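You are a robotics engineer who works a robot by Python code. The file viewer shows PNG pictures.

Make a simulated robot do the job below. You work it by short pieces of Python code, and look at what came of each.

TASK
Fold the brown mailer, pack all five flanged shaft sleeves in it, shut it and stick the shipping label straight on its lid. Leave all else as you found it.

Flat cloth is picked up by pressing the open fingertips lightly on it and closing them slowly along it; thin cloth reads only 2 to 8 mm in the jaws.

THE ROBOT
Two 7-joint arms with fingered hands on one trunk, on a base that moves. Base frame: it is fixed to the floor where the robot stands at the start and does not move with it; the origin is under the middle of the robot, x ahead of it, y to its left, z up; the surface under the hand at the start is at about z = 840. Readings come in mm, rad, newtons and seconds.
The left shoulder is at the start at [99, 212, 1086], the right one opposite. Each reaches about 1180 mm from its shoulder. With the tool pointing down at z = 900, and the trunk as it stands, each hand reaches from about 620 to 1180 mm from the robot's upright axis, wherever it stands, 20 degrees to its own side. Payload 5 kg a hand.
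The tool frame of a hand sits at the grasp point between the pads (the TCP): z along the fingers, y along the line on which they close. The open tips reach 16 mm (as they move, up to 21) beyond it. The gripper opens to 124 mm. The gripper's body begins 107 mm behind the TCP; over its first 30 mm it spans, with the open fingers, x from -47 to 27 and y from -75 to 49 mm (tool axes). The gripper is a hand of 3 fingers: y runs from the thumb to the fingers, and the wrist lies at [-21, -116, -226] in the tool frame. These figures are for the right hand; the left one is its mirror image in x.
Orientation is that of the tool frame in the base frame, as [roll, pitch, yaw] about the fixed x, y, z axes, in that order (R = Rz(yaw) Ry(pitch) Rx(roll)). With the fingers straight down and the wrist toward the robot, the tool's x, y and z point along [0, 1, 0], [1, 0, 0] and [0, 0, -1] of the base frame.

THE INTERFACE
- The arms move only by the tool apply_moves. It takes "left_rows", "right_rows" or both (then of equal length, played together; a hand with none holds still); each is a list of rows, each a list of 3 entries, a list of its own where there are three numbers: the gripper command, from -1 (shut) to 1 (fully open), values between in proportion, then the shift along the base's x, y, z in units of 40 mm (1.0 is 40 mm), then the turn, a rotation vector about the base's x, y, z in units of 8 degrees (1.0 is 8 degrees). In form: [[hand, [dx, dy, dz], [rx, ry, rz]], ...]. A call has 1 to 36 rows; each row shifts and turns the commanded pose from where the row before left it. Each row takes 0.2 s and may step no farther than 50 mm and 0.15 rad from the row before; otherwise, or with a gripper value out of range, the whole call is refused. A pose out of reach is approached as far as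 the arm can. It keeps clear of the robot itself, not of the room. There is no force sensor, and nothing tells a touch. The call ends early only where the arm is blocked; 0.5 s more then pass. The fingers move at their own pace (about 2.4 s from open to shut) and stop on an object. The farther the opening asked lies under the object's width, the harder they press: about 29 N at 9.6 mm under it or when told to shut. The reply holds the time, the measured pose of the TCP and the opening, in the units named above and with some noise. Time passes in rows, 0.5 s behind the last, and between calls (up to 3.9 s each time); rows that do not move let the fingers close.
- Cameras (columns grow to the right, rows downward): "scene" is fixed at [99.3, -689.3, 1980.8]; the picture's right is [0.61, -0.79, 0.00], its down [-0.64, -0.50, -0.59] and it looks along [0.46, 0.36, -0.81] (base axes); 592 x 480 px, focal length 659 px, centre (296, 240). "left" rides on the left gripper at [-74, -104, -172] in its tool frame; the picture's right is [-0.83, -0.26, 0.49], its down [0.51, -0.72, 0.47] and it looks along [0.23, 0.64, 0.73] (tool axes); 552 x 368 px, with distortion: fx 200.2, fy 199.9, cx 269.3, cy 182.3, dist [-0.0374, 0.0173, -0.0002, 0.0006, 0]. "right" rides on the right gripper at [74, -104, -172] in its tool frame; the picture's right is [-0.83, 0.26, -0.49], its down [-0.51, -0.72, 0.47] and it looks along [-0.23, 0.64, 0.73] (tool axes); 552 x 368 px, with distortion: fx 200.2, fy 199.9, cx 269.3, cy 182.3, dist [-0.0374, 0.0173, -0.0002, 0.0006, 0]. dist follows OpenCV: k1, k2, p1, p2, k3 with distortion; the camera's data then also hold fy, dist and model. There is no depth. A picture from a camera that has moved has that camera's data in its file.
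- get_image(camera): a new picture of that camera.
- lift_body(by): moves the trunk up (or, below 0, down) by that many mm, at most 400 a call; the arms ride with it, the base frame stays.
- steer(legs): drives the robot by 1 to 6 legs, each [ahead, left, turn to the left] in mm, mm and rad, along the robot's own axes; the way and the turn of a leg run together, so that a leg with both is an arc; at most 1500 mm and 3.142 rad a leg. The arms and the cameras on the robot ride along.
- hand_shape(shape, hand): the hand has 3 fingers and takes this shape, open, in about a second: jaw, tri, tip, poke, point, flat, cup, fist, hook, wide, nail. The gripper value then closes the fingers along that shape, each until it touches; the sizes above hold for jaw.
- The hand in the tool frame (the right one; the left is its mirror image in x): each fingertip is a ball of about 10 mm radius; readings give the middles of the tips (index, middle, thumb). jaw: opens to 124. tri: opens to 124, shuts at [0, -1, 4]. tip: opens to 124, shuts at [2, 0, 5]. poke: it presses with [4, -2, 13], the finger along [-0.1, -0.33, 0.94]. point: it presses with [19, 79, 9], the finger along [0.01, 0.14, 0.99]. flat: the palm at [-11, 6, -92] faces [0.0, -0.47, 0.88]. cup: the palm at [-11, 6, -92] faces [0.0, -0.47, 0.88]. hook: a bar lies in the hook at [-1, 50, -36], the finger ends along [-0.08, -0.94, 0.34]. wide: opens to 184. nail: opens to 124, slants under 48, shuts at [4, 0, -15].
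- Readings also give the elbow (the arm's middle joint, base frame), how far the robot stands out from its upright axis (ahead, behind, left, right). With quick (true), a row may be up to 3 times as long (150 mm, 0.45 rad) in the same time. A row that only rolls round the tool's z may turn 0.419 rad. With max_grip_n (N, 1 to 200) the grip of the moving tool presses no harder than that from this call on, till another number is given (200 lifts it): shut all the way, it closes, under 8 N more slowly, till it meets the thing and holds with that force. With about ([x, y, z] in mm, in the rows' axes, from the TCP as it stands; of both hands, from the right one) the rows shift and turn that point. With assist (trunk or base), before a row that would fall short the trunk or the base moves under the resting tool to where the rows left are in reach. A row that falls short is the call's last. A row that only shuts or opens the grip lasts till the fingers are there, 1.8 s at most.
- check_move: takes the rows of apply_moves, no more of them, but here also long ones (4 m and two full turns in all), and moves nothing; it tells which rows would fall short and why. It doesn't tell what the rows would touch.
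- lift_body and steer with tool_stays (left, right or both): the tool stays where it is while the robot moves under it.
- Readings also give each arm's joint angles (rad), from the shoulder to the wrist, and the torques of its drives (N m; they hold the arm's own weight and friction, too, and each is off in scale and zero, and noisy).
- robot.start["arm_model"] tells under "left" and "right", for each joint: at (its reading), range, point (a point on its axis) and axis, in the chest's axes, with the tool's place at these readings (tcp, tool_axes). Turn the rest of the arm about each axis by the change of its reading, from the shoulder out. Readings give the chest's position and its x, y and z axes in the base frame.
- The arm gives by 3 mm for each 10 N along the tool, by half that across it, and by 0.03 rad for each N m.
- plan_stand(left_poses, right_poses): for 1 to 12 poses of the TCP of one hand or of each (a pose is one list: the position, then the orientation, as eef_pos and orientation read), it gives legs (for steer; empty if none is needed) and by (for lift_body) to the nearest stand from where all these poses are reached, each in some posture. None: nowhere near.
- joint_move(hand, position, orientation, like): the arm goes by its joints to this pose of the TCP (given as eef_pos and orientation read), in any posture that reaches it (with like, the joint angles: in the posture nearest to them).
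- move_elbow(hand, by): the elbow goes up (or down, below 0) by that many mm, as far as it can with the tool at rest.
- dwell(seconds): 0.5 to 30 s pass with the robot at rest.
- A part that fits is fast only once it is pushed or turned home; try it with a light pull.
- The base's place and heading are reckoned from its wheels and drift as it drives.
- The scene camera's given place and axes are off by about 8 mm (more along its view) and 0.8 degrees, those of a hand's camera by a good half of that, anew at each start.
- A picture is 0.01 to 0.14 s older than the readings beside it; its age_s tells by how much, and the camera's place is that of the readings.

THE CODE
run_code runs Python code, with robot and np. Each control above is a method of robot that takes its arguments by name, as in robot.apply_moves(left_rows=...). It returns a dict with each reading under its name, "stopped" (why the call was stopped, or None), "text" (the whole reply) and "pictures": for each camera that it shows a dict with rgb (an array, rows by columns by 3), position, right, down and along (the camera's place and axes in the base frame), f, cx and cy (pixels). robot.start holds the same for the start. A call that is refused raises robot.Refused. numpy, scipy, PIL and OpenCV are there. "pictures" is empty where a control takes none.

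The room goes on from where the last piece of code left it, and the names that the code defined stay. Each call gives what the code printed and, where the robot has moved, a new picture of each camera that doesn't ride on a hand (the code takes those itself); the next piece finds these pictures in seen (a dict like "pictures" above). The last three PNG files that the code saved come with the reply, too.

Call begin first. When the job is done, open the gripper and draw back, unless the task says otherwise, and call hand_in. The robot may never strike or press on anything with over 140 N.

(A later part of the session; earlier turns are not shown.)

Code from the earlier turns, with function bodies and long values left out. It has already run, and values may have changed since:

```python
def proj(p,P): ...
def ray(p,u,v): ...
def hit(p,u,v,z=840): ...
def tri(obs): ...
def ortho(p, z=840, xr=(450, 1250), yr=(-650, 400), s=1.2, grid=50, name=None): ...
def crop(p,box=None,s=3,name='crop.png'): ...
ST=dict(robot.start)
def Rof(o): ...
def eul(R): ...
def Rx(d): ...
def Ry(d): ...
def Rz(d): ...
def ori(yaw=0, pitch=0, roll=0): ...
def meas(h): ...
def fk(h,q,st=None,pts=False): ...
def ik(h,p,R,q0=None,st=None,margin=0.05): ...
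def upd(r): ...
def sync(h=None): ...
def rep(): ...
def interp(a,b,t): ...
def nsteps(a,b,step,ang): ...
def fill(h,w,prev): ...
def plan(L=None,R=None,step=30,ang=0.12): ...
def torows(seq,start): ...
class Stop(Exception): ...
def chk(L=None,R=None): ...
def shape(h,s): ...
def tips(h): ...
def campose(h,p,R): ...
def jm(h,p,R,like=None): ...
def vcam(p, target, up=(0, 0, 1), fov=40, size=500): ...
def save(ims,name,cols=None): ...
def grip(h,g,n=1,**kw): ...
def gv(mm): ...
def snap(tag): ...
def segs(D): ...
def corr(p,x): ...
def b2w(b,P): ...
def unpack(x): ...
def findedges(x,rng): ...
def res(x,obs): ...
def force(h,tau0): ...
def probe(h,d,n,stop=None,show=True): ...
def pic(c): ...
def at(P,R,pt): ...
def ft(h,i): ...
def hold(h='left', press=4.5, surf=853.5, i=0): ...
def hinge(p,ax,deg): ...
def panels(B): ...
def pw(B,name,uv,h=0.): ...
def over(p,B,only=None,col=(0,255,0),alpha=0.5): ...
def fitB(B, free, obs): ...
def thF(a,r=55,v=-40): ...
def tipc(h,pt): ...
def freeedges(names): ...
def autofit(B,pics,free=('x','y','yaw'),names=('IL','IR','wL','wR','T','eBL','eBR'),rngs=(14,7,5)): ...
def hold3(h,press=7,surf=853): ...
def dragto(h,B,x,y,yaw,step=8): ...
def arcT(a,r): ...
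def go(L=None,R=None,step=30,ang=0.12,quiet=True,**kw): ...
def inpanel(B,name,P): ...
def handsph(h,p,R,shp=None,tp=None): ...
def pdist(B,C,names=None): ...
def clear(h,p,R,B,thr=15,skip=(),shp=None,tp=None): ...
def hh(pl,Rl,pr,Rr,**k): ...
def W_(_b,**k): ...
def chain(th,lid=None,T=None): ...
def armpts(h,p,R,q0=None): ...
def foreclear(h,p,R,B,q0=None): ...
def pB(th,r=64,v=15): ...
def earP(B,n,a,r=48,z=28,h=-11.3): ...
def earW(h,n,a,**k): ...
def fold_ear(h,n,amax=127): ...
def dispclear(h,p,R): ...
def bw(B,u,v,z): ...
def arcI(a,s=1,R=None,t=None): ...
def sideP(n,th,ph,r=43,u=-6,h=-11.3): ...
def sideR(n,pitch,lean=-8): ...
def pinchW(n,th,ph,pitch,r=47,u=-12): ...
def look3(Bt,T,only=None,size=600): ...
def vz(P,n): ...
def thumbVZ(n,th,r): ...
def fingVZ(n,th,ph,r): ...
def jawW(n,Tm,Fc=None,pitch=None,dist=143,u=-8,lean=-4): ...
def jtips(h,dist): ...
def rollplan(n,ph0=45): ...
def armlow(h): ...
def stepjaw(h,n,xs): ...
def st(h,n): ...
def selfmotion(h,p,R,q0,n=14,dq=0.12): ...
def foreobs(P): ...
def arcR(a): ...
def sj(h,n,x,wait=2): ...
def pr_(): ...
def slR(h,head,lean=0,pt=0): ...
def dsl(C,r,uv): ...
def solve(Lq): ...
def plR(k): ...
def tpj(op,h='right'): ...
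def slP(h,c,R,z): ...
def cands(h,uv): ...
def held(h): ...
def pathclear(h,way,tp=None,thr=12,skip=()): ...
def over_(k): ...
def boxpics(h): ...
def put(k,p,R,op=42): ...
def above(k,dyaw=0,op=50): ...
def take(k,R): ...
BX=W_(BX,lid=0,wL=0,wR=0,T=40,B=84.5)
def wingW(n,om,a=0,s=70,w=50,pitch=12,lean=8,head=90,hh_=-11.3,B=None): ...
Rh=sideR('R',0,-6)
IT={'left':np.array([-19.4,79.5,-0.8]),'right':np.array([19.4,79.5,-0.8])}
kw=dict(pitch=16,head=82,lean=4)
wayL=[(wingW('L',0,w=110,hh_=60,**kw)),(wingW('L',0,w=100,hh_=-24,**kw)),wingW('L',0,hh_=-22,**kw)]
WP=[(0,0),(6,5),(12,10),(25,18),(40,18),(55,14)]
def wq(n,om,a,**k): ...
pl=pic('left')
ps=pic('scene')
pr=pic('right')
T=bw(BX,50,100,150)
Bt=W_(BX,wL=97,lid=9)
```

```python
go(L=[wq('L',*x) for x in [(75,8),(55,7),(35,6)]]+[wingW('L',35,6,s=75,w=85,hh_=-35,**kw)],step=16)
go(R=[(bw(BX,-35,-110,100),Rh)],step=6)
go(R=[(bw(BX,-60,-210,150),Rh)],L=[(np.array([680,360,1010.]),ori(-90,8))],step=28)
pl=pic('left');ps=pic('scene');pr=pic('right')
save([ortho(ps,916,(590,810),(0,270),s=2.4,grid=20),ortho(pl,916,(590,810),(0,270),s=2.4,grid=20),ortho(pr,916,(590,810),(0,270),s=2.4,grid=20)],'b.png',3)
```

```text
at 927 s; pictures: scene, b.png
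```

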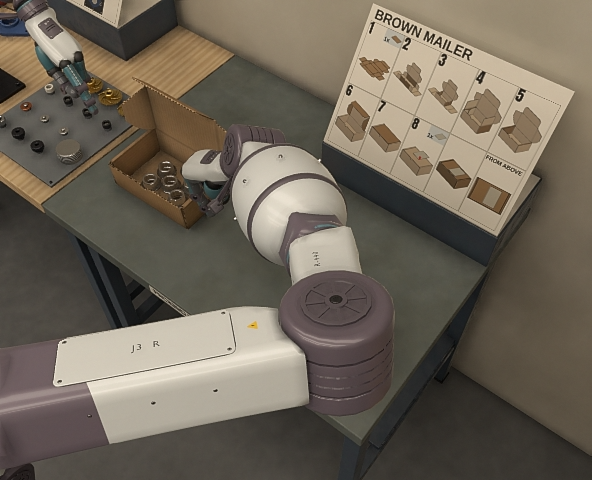

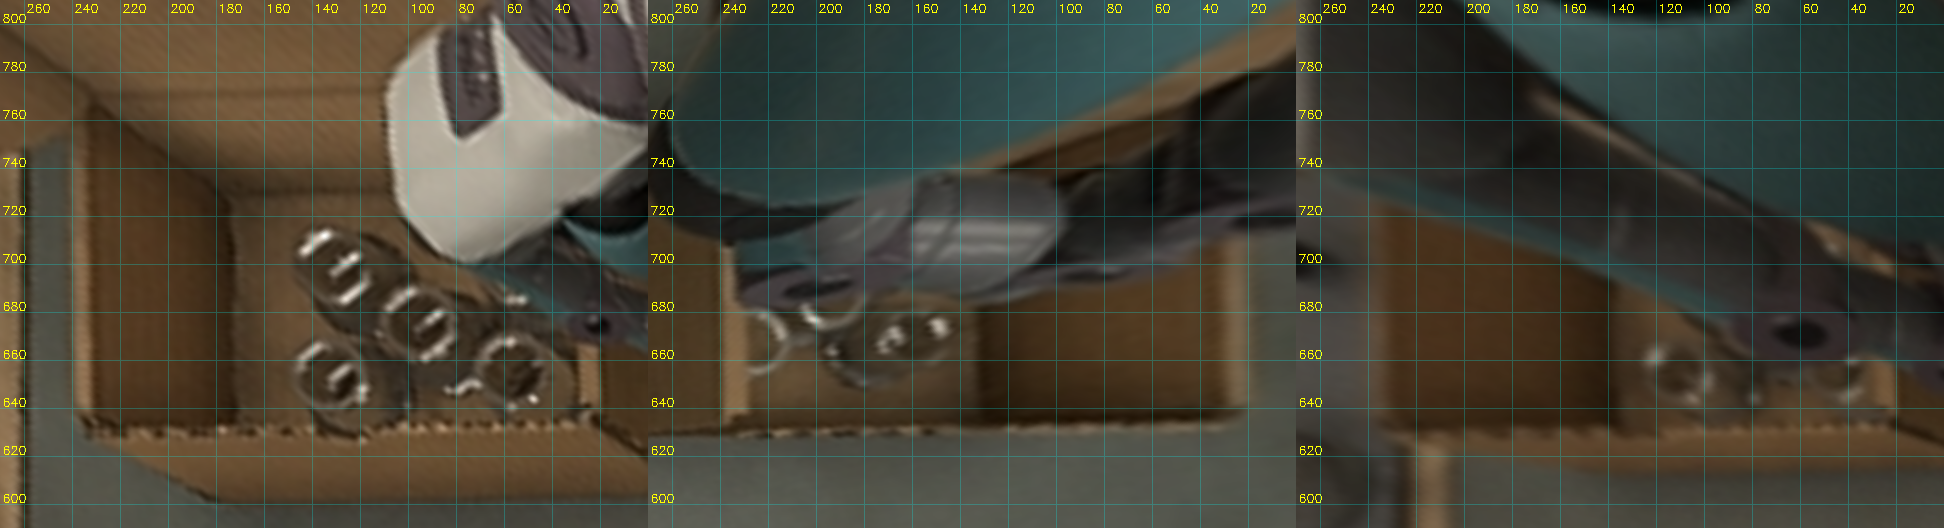

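```python
BX=W_(BX,x=701.6,y=130.8,yaw=1.1,B=88.5,lid=2,wL=58,T=40)
T=bw(BX,60,40,140)
on=['lid','wL','wR','T','B','F']
save([over(vcam(pl,T,fov=75,size=640),BX,on),over(vcam(ps,T,fov=17,size=640),BX,on),over(vcam(pr,T,fov=70,size=640),BX,on)],'a.png',3)
go(R=[(np.array([660,-130,1010.]),ori(90,8))],step=30)
shape('right','point');shape('left','jaw');grip('left',-1,1)
pl=pic('left');ps=pic('scene');pr=pic('right')
save([over(vcam(pl,T,fov=65,size=640),BX,on),over(vcam(ps,T,fov=17,size=640),BX,on),over(vcam(pr,T,fov=65,size=640),BX,on)],'b.png',3)
```

```text
right point 0.0 [[18.3, 79.9, -2.0], [-14.5, -8.8, -62.9], [23.9, 39.4, -32.5]]
left jaw 113.6 [[-8.8, 71.8, 4.5], [14.2, 61.0, 4.8], [-2.1, -67.7, 4.0]]
at 936 s; pictures: scene, a.png, b.png
```

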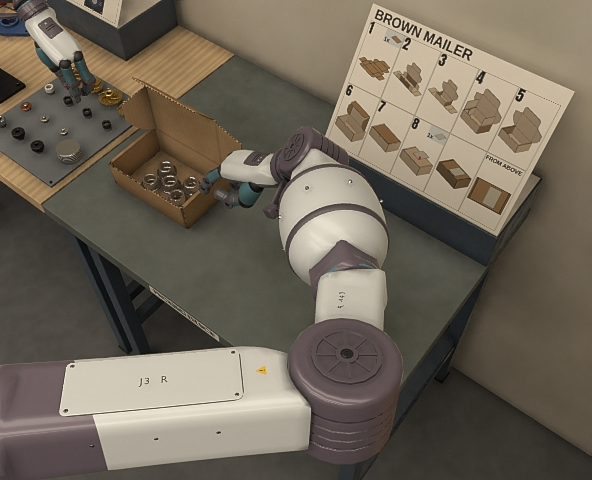

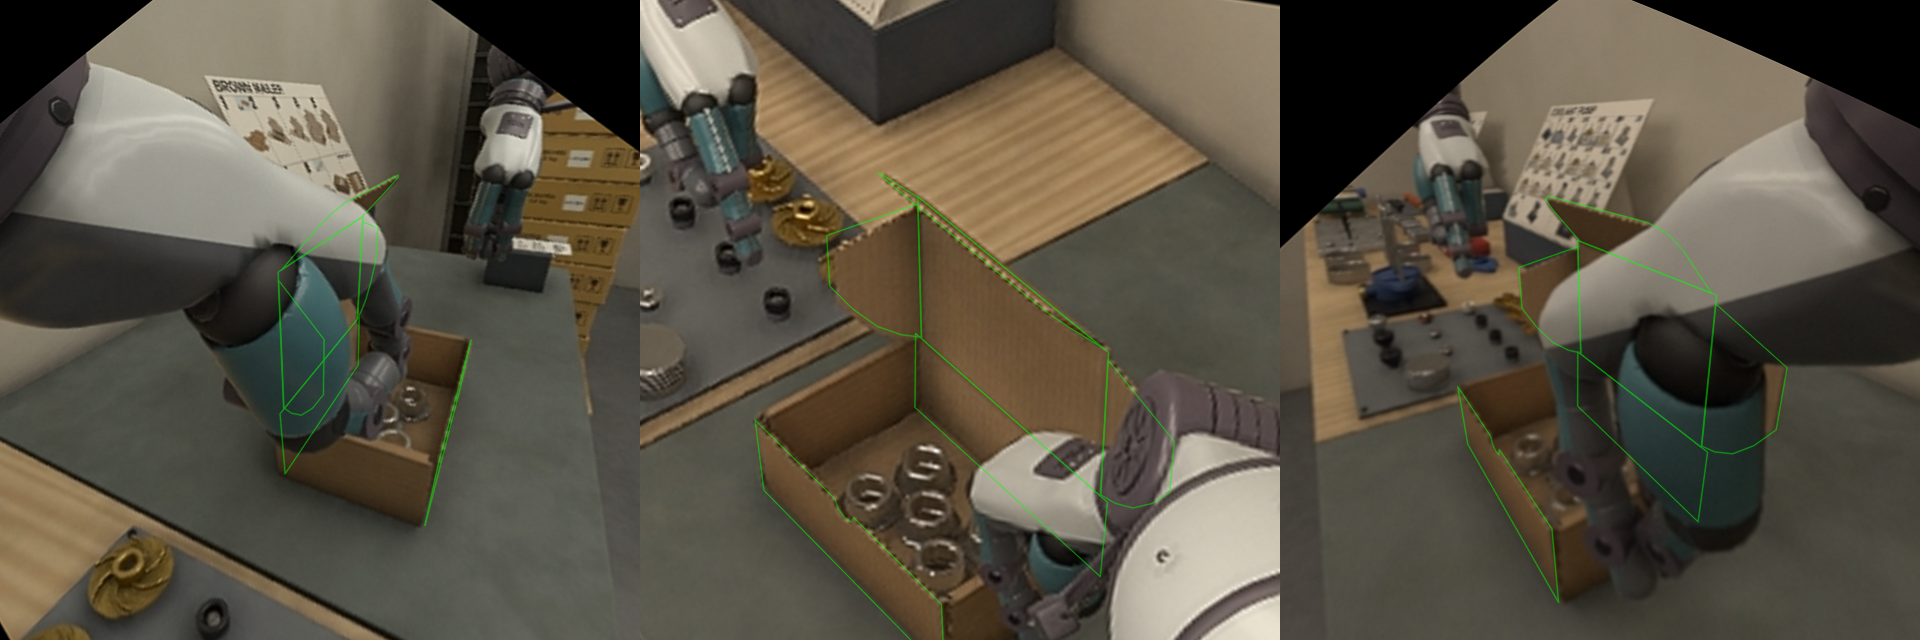

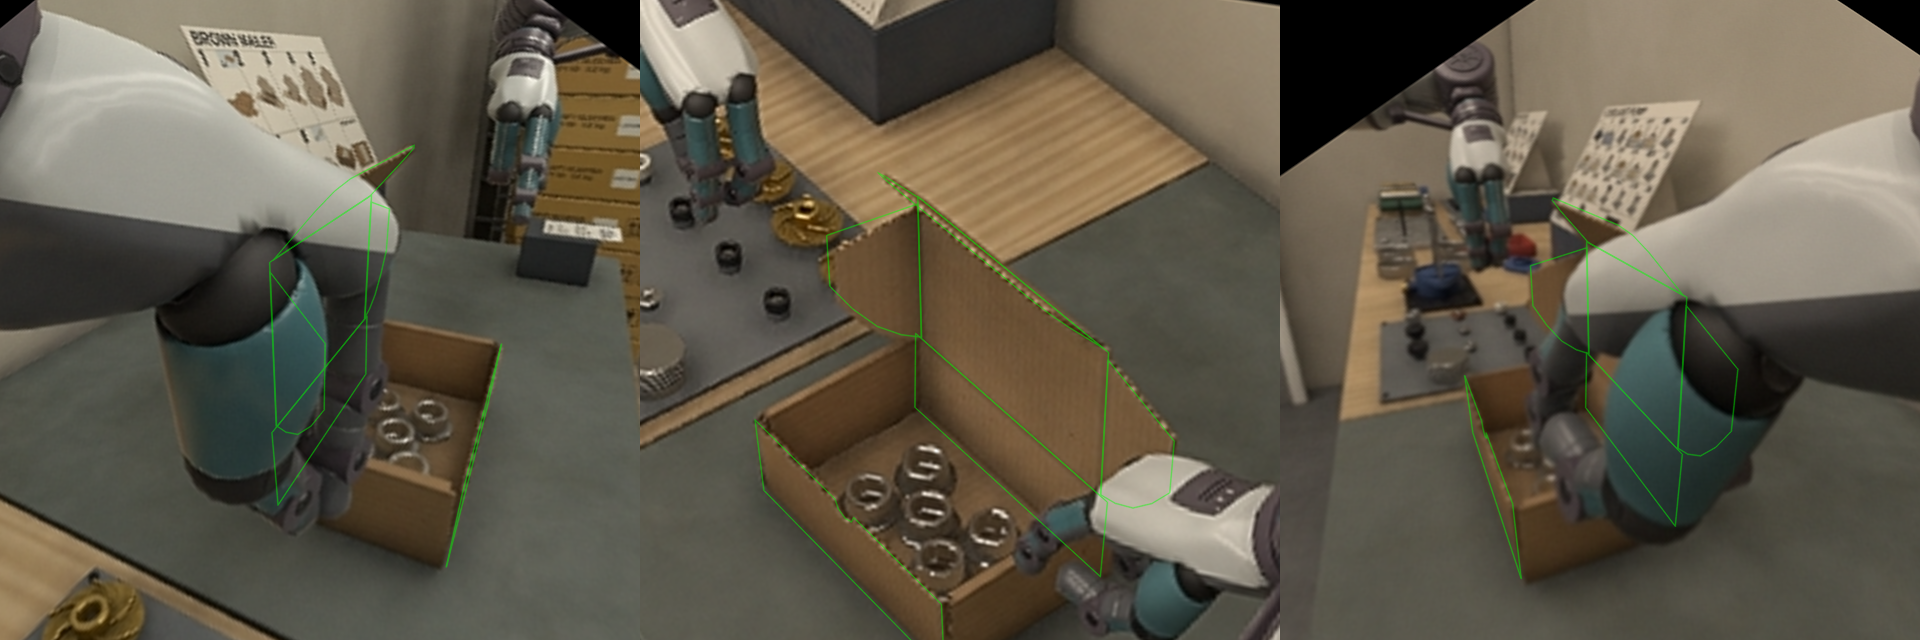

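```python
BX=W_(BX,wL=62,lid=1.5)
Rhl=sideR('L',0,-12)
print([clear('left',bw(BX,-43,110,88),Rhl,W_(BX,lid=a),thr=14,skip=('t0','t1','t2')) for a in(0,22)])
wayL=[(bw(BX,-50,125,130),Rhl),(bw(BX,-43,110,100),Rhl)]
wayR=[(wingW('R',0,w=110,hh_=60,**kw)),(wingW('R',0,w=100,hh_=-26,**kw)),wingW('R',0,s=66,w=55,hh_=-20,**kw)]
print(pathclear('left',wayL,thr=12),pathclear('right',wayR,thr=20));chk(R=wayR)
go(L=wayL,step=25)
tl0=np.array(ST['left_joint torques'])
go(L=[(bw(BX,-43,110,88),Rhl),(bw(BX,-43,110,72),Rhl)],step=4)
print(force('left',tl0).round(1),[np.round(inpanel(BX,'bot',t),1).tolist() for t in tips('left')])
go(R=wayR,step=28)
print(armlow('right'),np.round(inpanel(BX,'wR',tips('right')[0]),1))
pl=pic('left');ps=pic('scene');pr=pic('right')
T=bw(BX,60,-100,140)
save([over(vcam(pl,T,fov=60,size=600),BX,on),over(vcam(ps,bw(BX,0,0,100),fov=17,size=600),BX,on),over(vcam(pr,T,fov=65,size=600),BX,on)],'a.png',3)
```

```text
[['f0-eFL:13', 'f0-SL:14', 'f0-IL:12'], ['f0-eFL:13', 'f0-SL:14', 'f0-IL:12']]
{'t0-eFL': 11.0, 't0-SL': 11.0, 't0-IL': 10.0} {'t0-wR': 10.0, 'f0-wR': 11.0}
every row is in reach
right fingertips at the last pose, as now bent (base frame): [[797.0, -21.0, 982.0], [820.0, -127.0, 1024.0], [788.0, -69.0, 1003.0]]
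[-0.8 -2.2 27. ] [[-49.5, 102.1, 85.1], [-27.6, 104.5, 90.9], [-40.0, 111.2, 89.1]]
low 1086 at [ 818. -273.] elbow [ 429. -449. 1261.] disp 194 [ 207.  -154.4  -22.7]
at 945 s; pictures: scene, a.png
```

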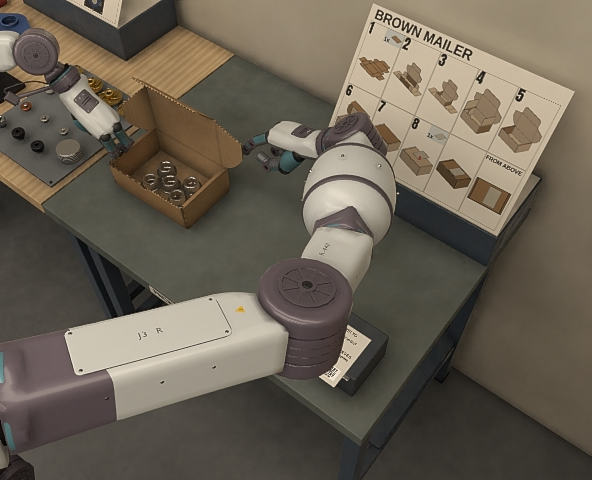

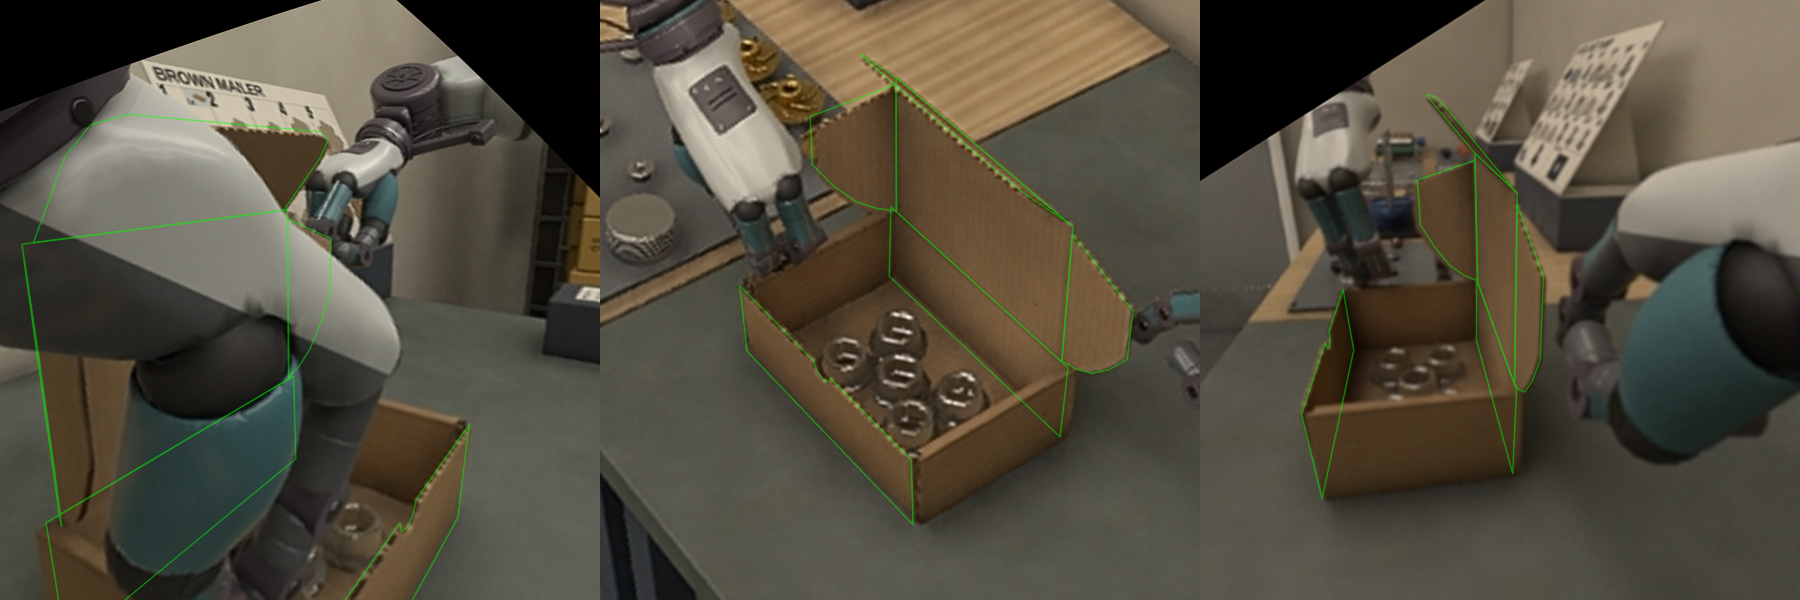

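```python
go(R=[wq('R',om,a+1.5) for om,a in WP],step=14)
pl=pic('left');ps=pic('scene');pr=pic('right')
T=bw(BX,50,-100,140);Bt=W_(BX,wR=50,lid=18)
save([over(vcam(pl,T,fov=60,size=600),Bt,on),over(vcam(ps,bw(BX,0,0,100),fov=17,size=600),Bt,on),over(vcam(pr,T,fov=65,size=600),Bt,on)],'a.png',3)
```

```text
at 947 s; pictures: scene, a.png
```

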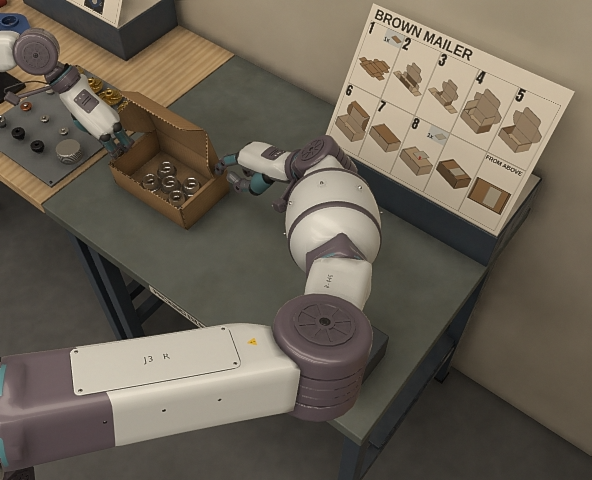

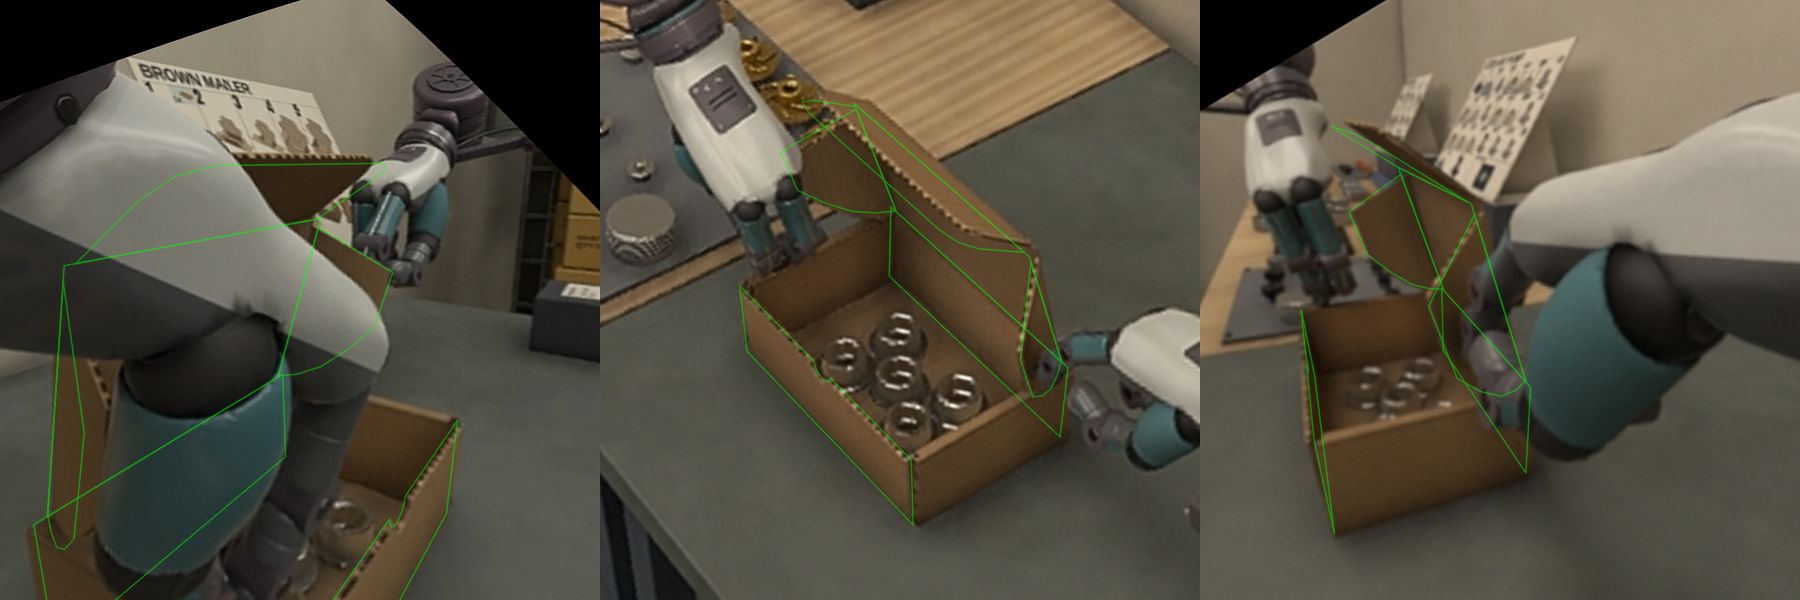

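```python
go(R=[wq('R',*x) for x in [(66,14),(78,12),(88,9),(97,7)]],step=12)
ps=pic('scene');pr=pic('right');Bt=W_(BX,wR=97,lid=7)
a1=[over(vcam(ps,bw(BX,0,0,100),fov=17,size=600),Bt,on),over(vcam(pr,T,fov=65,size=600),Bt,on)]
go(R=[wq('R',*x) for x in [(75,6),(55,5),(42,4)]]+[wingW('R',42,4,s=80,w=60,hh_=-35,**kw)],step=16)
go(L=[(bw(BX,-43,110,100),Rhl)],step=6)
go(L=[(bw(BX,-70,150,135),Rhl),(np.array([650,375,1010.]),ori(-90,8))],step=28)
shape('left','point')
pl=pic('left');ps=pic('scene');pr=pic('right');Bt=W_(BX,wR=60)
save(a1+[over(vcam(ps,bw(BX,0,0,100),fov=17,size=600),Bt,on)],'a.png',3)
save([ortho(ps,916,(590,810),(0,270),s=2.4,grid=20),ortho(pl,916,(590,810),(0,270),s=2.4,grid=20),ortho(pr,916,(590,810),(0,270),s=2.4,grid=20)],'b.png',3)
```

```text
left point 0.3 [[-19.6, 78.5, -1.7], [14.3, -9.4, -62.9], [-23.9, 41.2, -32.1]]
at 955 s; pictures: scene, a.png, b.png
```

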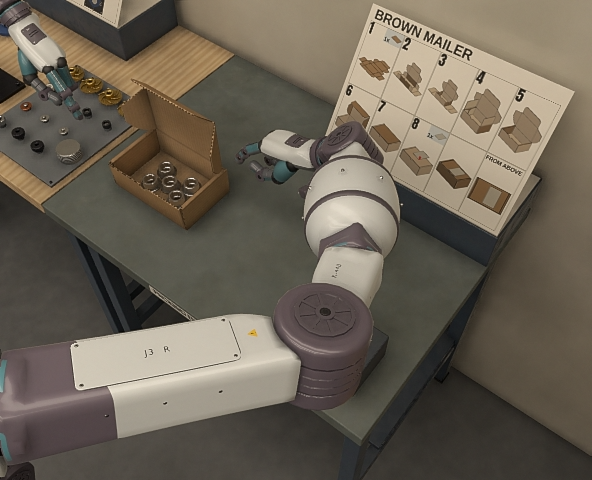

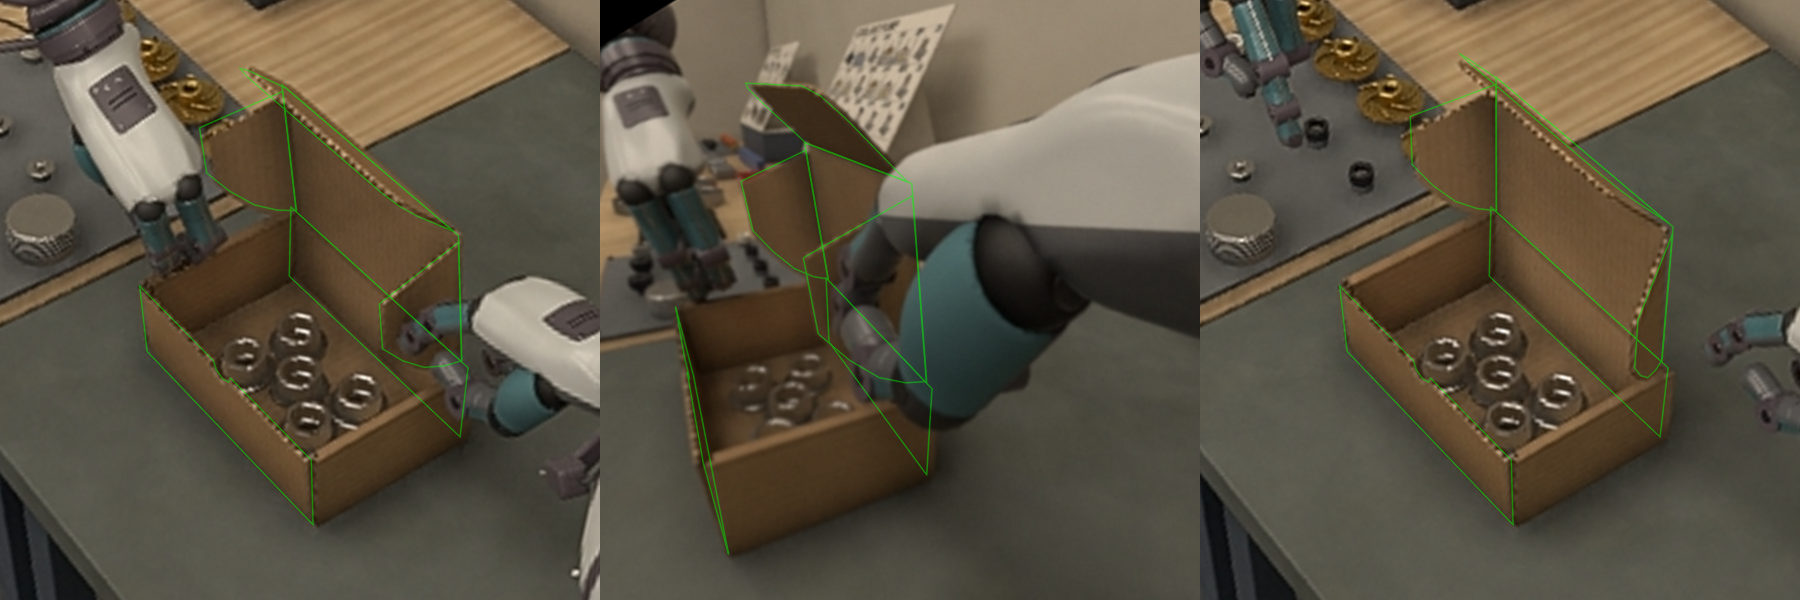

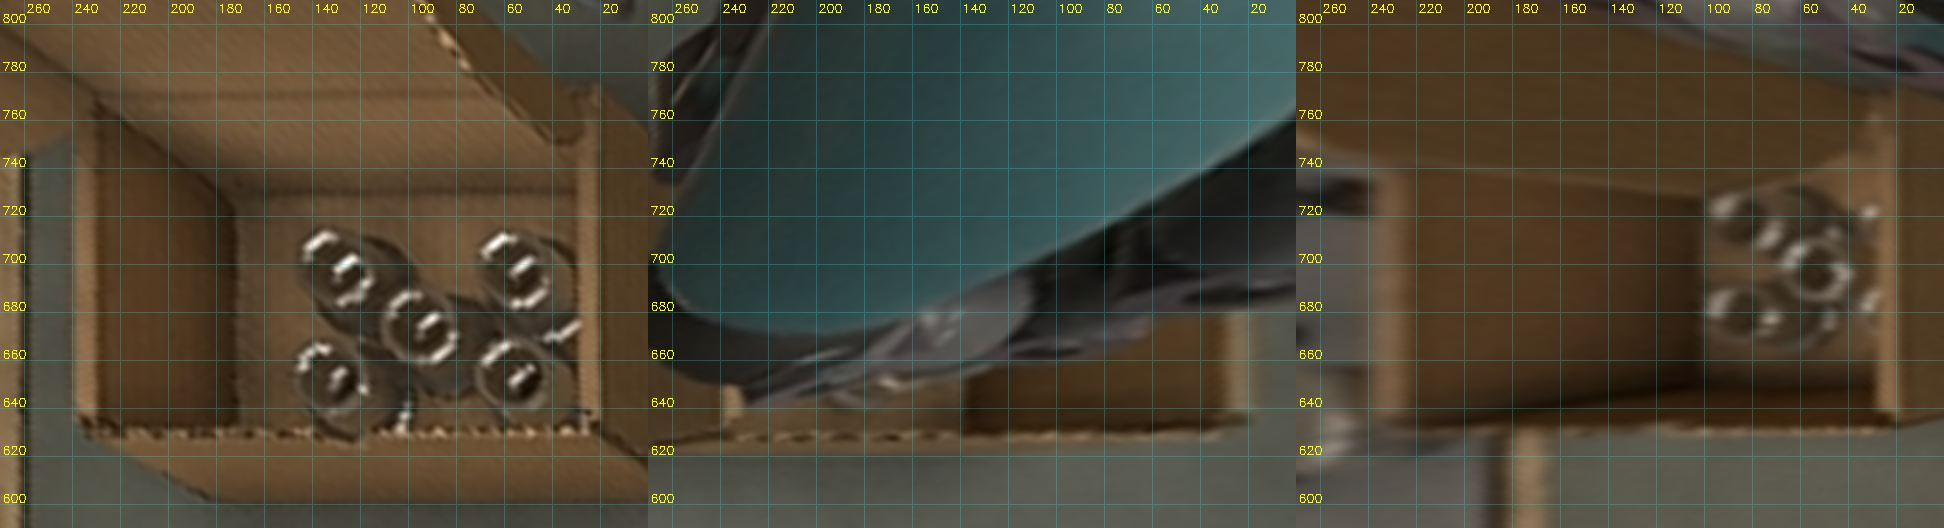

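```python
BX=W_(BX,x=700.4,y=129.8,yaw=0.3,wL=62,wR=62,lid=3)
kw2=dict(pitch=14,head=80,lean=0,s=95,w=34)
def ww(om,a,**k): return wingW('L',om,a,**{**kw2,**k}),wingW('R',om,a,**{**kw2,**k})
for om,a in((55,3),(98,3),(98,30),(98,61)):
    l,r_=ww(om,a);Bt=W_(BX,wL=max(om,62),wR=max(om,62),lid=a);print(om,a,l[0].round(0),r_[0].round(0),clear('left',*l,Bt,thr=12),clear('right',*r_,Bt,thr=12))
l0,r0_=ww(55,3,hh_=-40);l1,r1=ww(60,3,hh_=-16)
print(pathclear('left',[l0,l1]),pathclear('right',[r0_,r1]))
go(L=[l0,l1],R=[r0_,r1],step=25)
seq=[ww(om,3) for om in(66,76,87,98)]+[ww(98,a) for a in(9,15,21,27)]
go(L=[x[0] for x in seq],R=[x[1] for x in seq],step=10)
def wpics(Bt):
    pl=pic('left');ps=pic('scene');pr=pic('right')
    return [over(vcam(pl,bw(BX,10,90,110),fov=65,size=640),Bt,on),over(vcam(ps,bw(BX,0,0,100),fov=16,size=640),Bt,on),over(vcam(pr,bw(BX,10,-90,110),fov=65,size=640),Bt,on)]
save(wpics(W_(BX,wL=98,wR=98,lid=27)),'a.png',3)
```

```text
55 3 [751. 336. 992.] [754. -76. 992.] ['f0-wL:10', 't0-wL:5'] ['f0-wR:11', 't0-wR:6']
98 3 [738. 314. 991.] [740. -54. 991.] ['f0-wL:6', 't0-wL:1'] ['f0-wR:8', 't0-wR:3']
98 30 [699. 314. 964.] [701. -54. 964.] ['f0-wL:5', 't0-wL:1'] ['f0-wR:7', 't0-wR:3']
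98 61 [676. 314. 915.] [678. -54. 915.] ['f0-lid:10', 't0-eFL:12', 'f0-wL:5', 't0-wL:1', 't0-SL:10', 't0-IL:10'] ['t0-eFR:9', 'f0-wR:7', 't0-wR:3', 't0-SR:7', 't0-IR:8']
{'f0-wL': 12.0, 't0-wL': 7.0} {'t0-wR': 8.0}
at 962 s; pictures: scene, a.png
```

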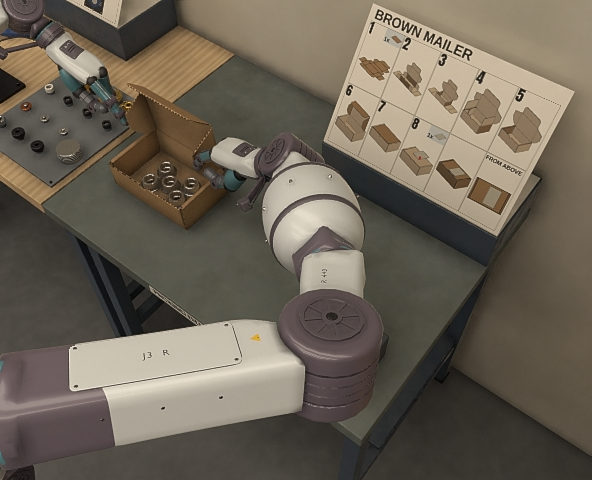

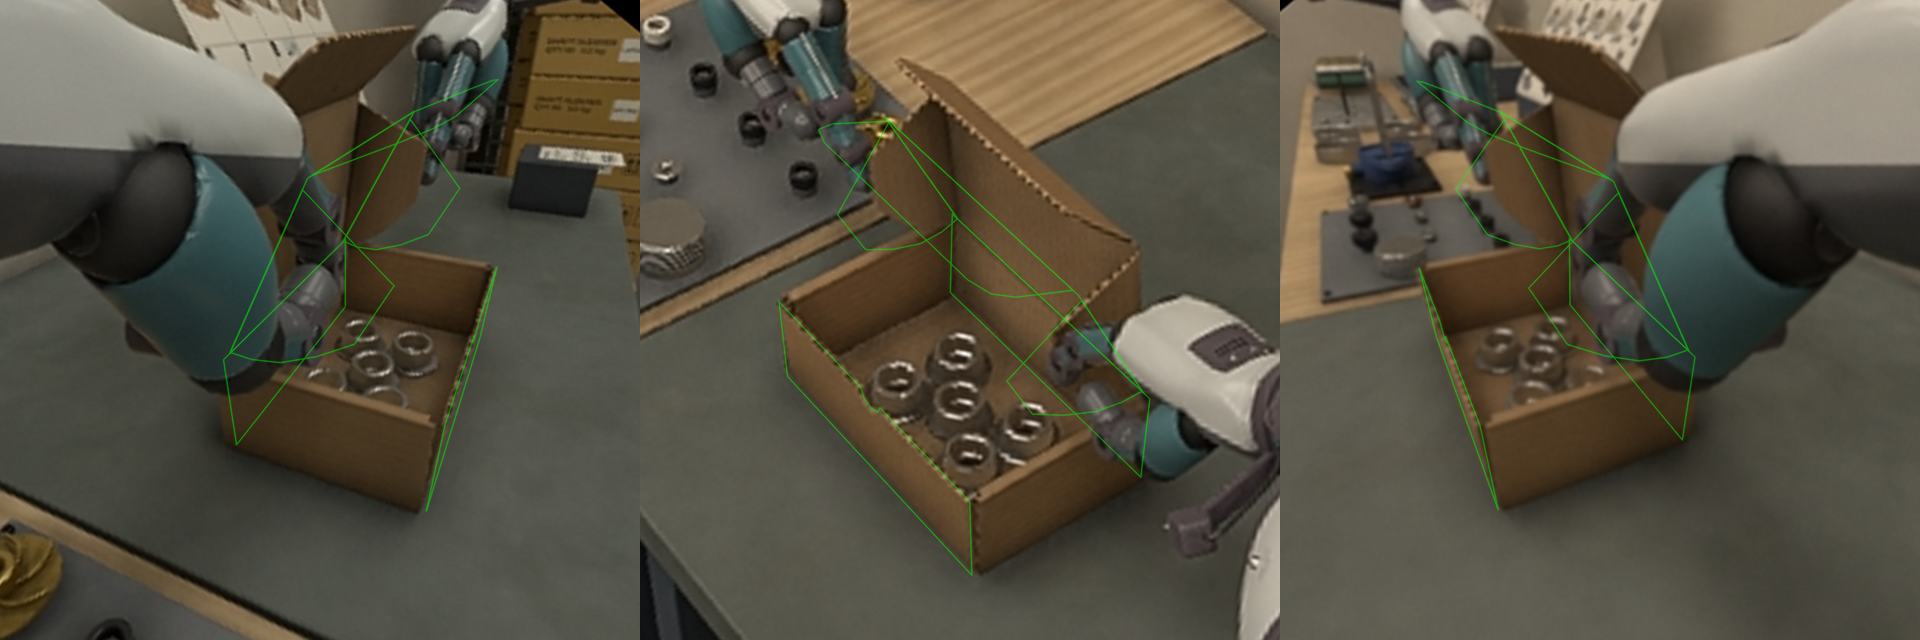

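```python
l0,r0_=ww(98,27,hh_=-55)
go(L=[l0],R=[r0_],step=14)
def sideW(n,om,a,s=95,w=34,hh_=-11.3,roll=18,head=15,pitch=0):
    m=1 if n=='L' else -1;h='left' if n=='L' else 'right'
    R=Rz(BX['yaw'])@Rx(-roll*m)@ori(-head*m,pitch)
    P=pw(W_(BX,lid=a,**{'w'+n:om}),'w'+n,(142.6+s,m*(98.5+w)),hh_)
    return (at(P,R,IT[h]),R)
def ws(om,a,**k): return sideW('L',om,a,**k),sideW('R',om,a,**k)
for om,a in((55,3),(96,3),(96,30),(96,61)):
    l,r_=ws(om,a);Bt=W_(BX,wL=max(om,62),wR=max(om,62),lid=a);print(om,a,l[0].round(0),l[1][:,2].round(2),r_[0].round(0),clear('left',*l,Bt,thr=12),clear('right',*r_,Bt,thr=12),hh(*l,*r_))
l0,r0_=ws(55,3,hh_=-45);l1,r1=ws(60,3,hh_=-16)
print(pathclear('left',[l0,l1],thr=20),pathclear('right',[r0_,r1],thr=20))
chk(L=[l0,l1,ws(96,3)[0],ws(96,61)[0]],R=[r0_,r1,ws(96,3)[1],ws(96,61)[1]])
save(wpics(BX),'a.png',3)
```

```text
55 3 [674. 294. 999.] [ 0.   -0.31 -0.95] [676. -35. 999.] ['f0-wL:8', 't0-wL:4'] ['f0-wR:8', 't0-wR:4'] t0/t0:237
96 3 [661. 273. 998.] [ 0.   -0.31 -0.95] [662. -14. 998.] ['f0-wL:7', 't0-wL:1'] ['f0-wR:7', 't0-wR:1'] t0/t0:194
96 30 [622. 273. 971.] [ 0.   -0.31 -0.95] [624. -14. 971.] ['f0-wL:6', 't0-wL:1'] ['f0-wR:6', 't0-wR:1'] t0/t0:194
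96 61 [599. 273. 922.] [ 0.   -0.31 -0.95] [600. -14. 922.] ['t0-eFL:10', 'f0-wL:6', 't0-wL:1', 't0-SL:8', 't0-IL:8'] ['t0-eFR:10', 'f0-wR:6', 't0-wR:1', 't0-SR:9', 't0-IR:9'] t0/t0:194
{'f0-wL': 10.0, 't0-wL': 4.0, 't2-wL': 16.0} {'f0-wR': 10.0, 't0-wR': 4.0, 't2-wR': 17.0}
every row is in reach
left fingertips at the last pose, as now bent (base frame): [[669.0, 237.0, 935.0], [594.0, 309.0, 985.0], [630.0, 252.0, 964.0]]
right fingertips at the last pose, as now bent (base frame): [[671.0, 23.0, 935.0], [595.0, -50.0, 985.0], [630.0, 7.0, 964.0]]
at 963 s; pictures: scene, a.png
```

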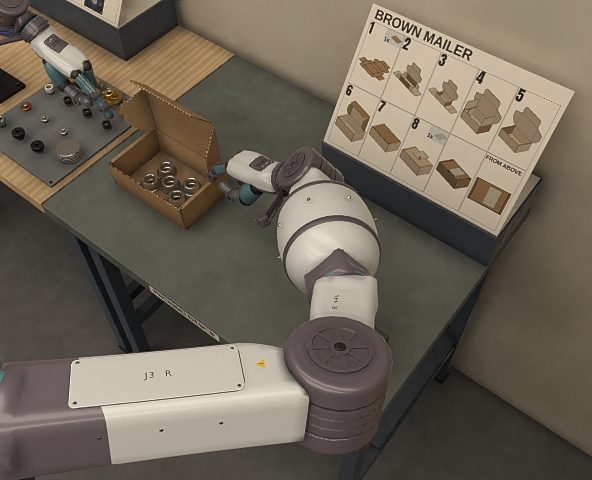

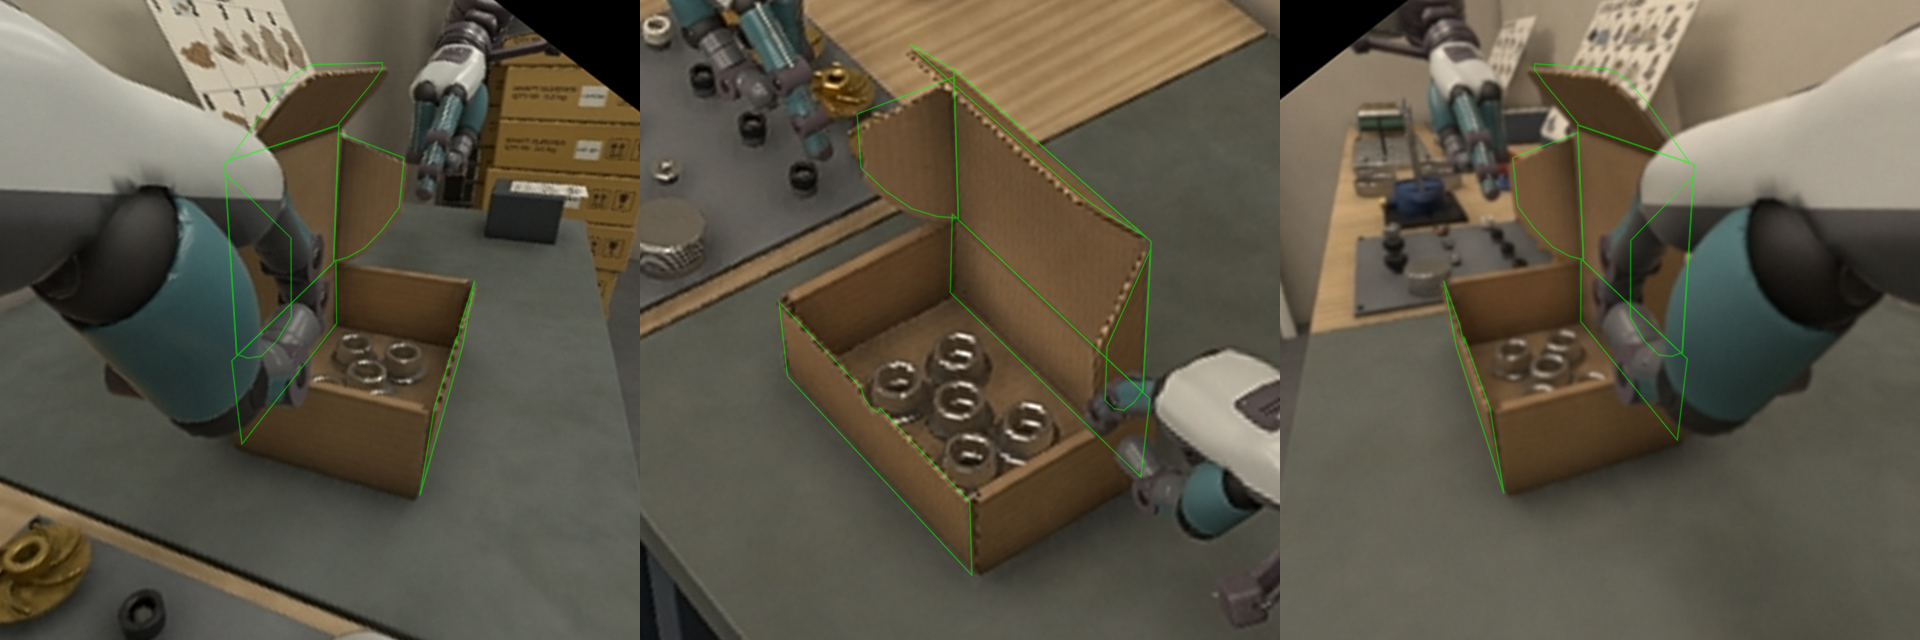

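```python
go(L=[l0,l1],R=[r0_,r1],step=25,ang=0.14)
seq=[ws(om,3) for om in(68,78,88,95)]
go(L=[x[0] for x in seq],R=[x[1] for x in seq],step=8)
a1=wpics(W_(BX,wL=95,wR=95,lid=3))
seq=[ws(95,a) for a in(8,13,18)]
go(L=[x[0] for x in seq],R=[x[1] for x in seq],step=8)
save(a1+wpics(W_(BX,wL=95,wR=95,lid=18)),'a.png',3);print(armlow('left'),armlow('right'))
```

```text
low 1127 at [530. 391.] elbow [ 192.  656. 1295.] disp 735 low 1078 at [ 422. -322.] elbow [ 311. -510. 1114.] disp 175
at 970 s; pictures: scene, a.png
```

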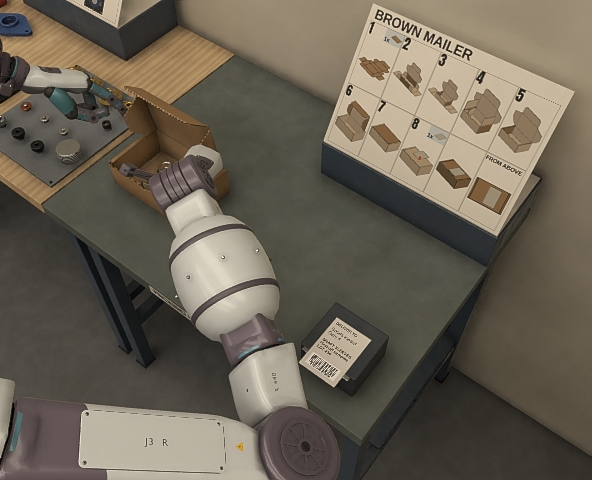

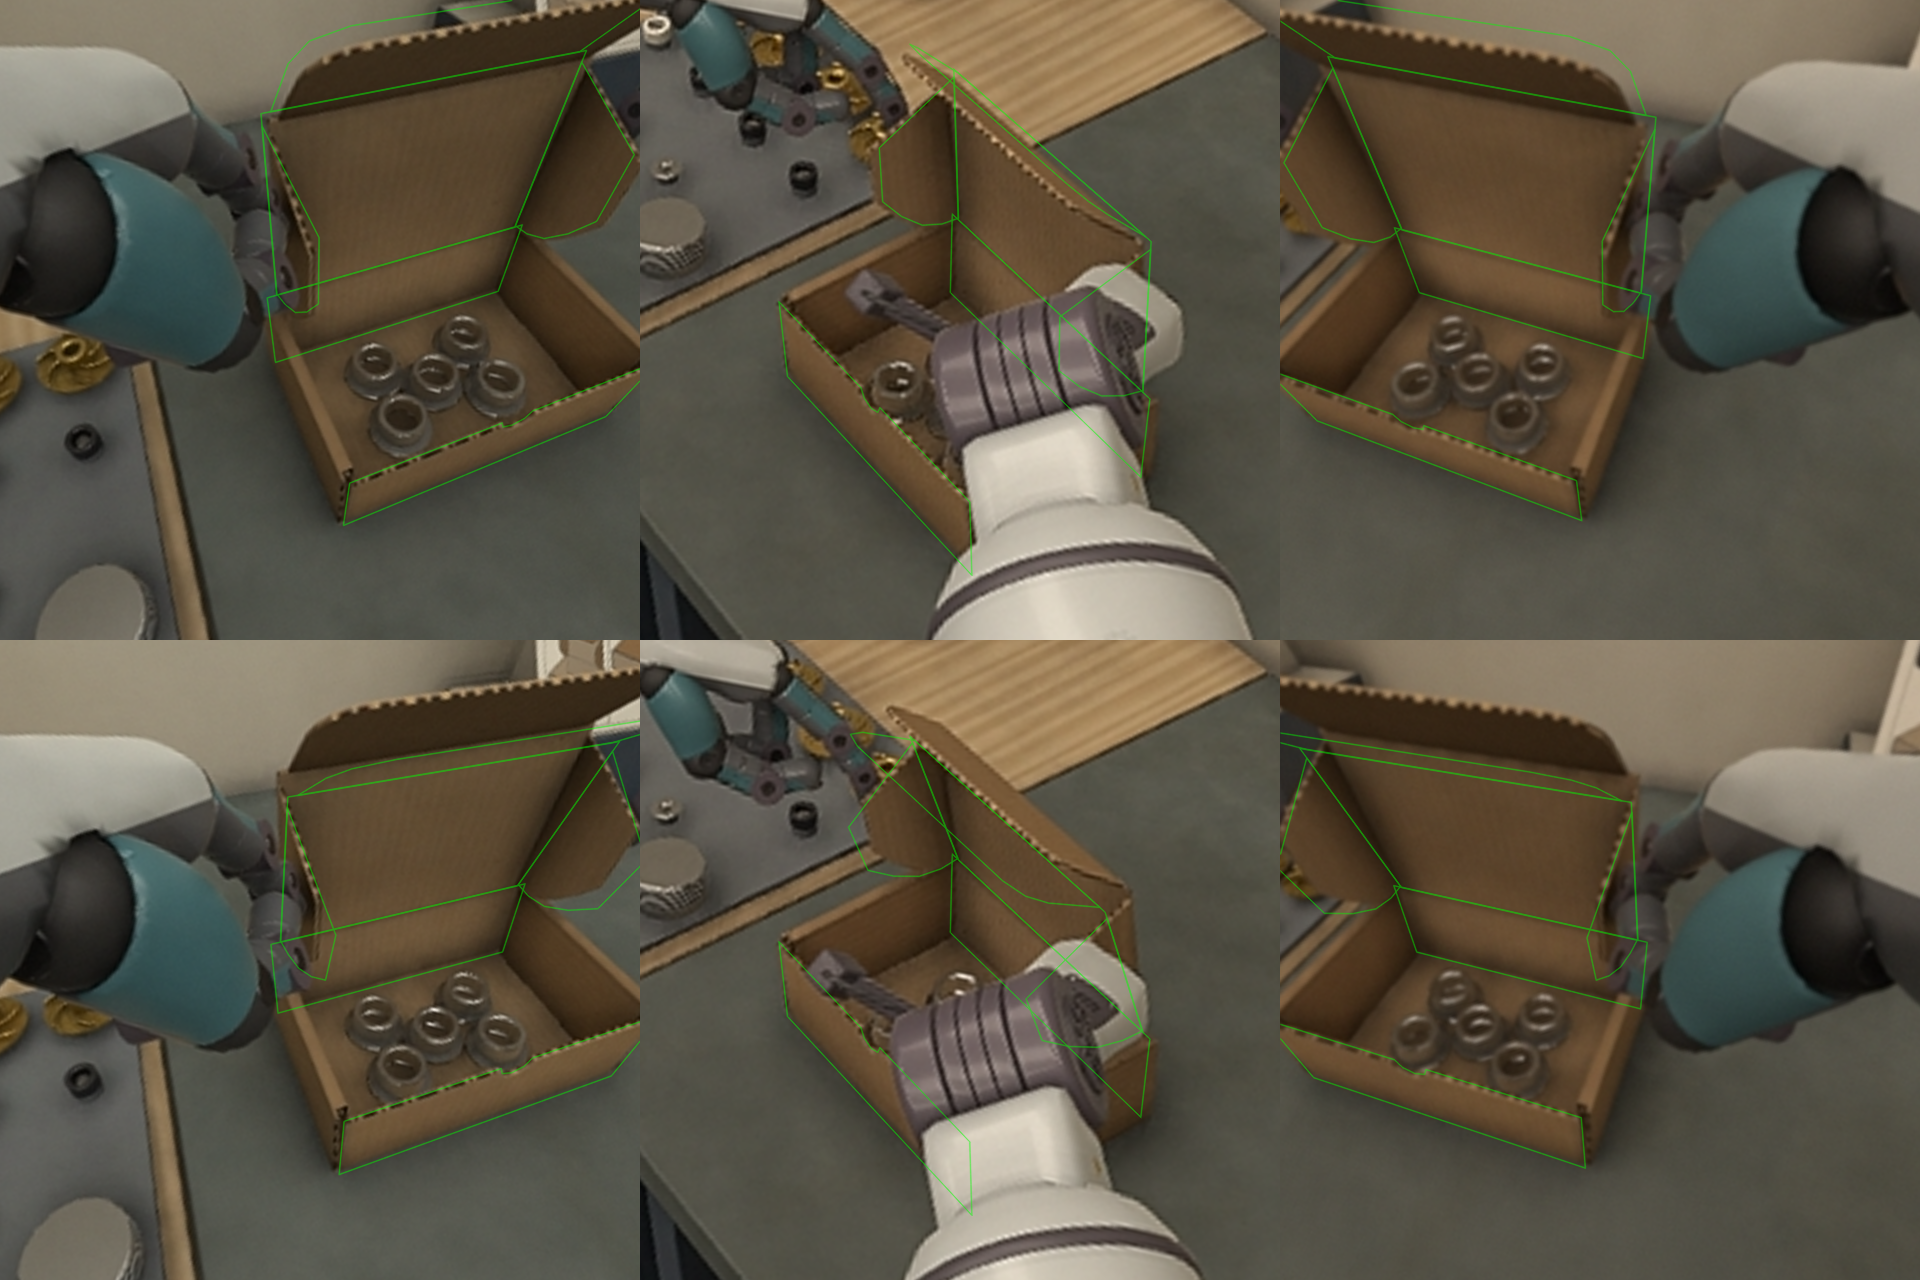

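```python
def v2(): return [vcam(pic('right'),bw(BX,40,60,130),fov=45,size=640),vcam(pic('left'),bw(BX,40,-60,130),fov=45,size=640)]
va=v2();upd(robot.dwell(seconds=5));vb=v2()
Bt=W_(BX,wL=88,wR=88,lid=9,T=44)
save([over(x,Bt,on+['IL','IR']) for x in va+vb],'a.png',2)
print(np.round(inpanel(Bt,'wL',tips('left')[0]),1),np.round(inpanel(Bt,'wR',tips('right')[0]),1))
```

```text
[230.8 149.4  -8.9] [ 230.  -151.3   -8.7]
at 975 s; pictures: scene, a.png
```

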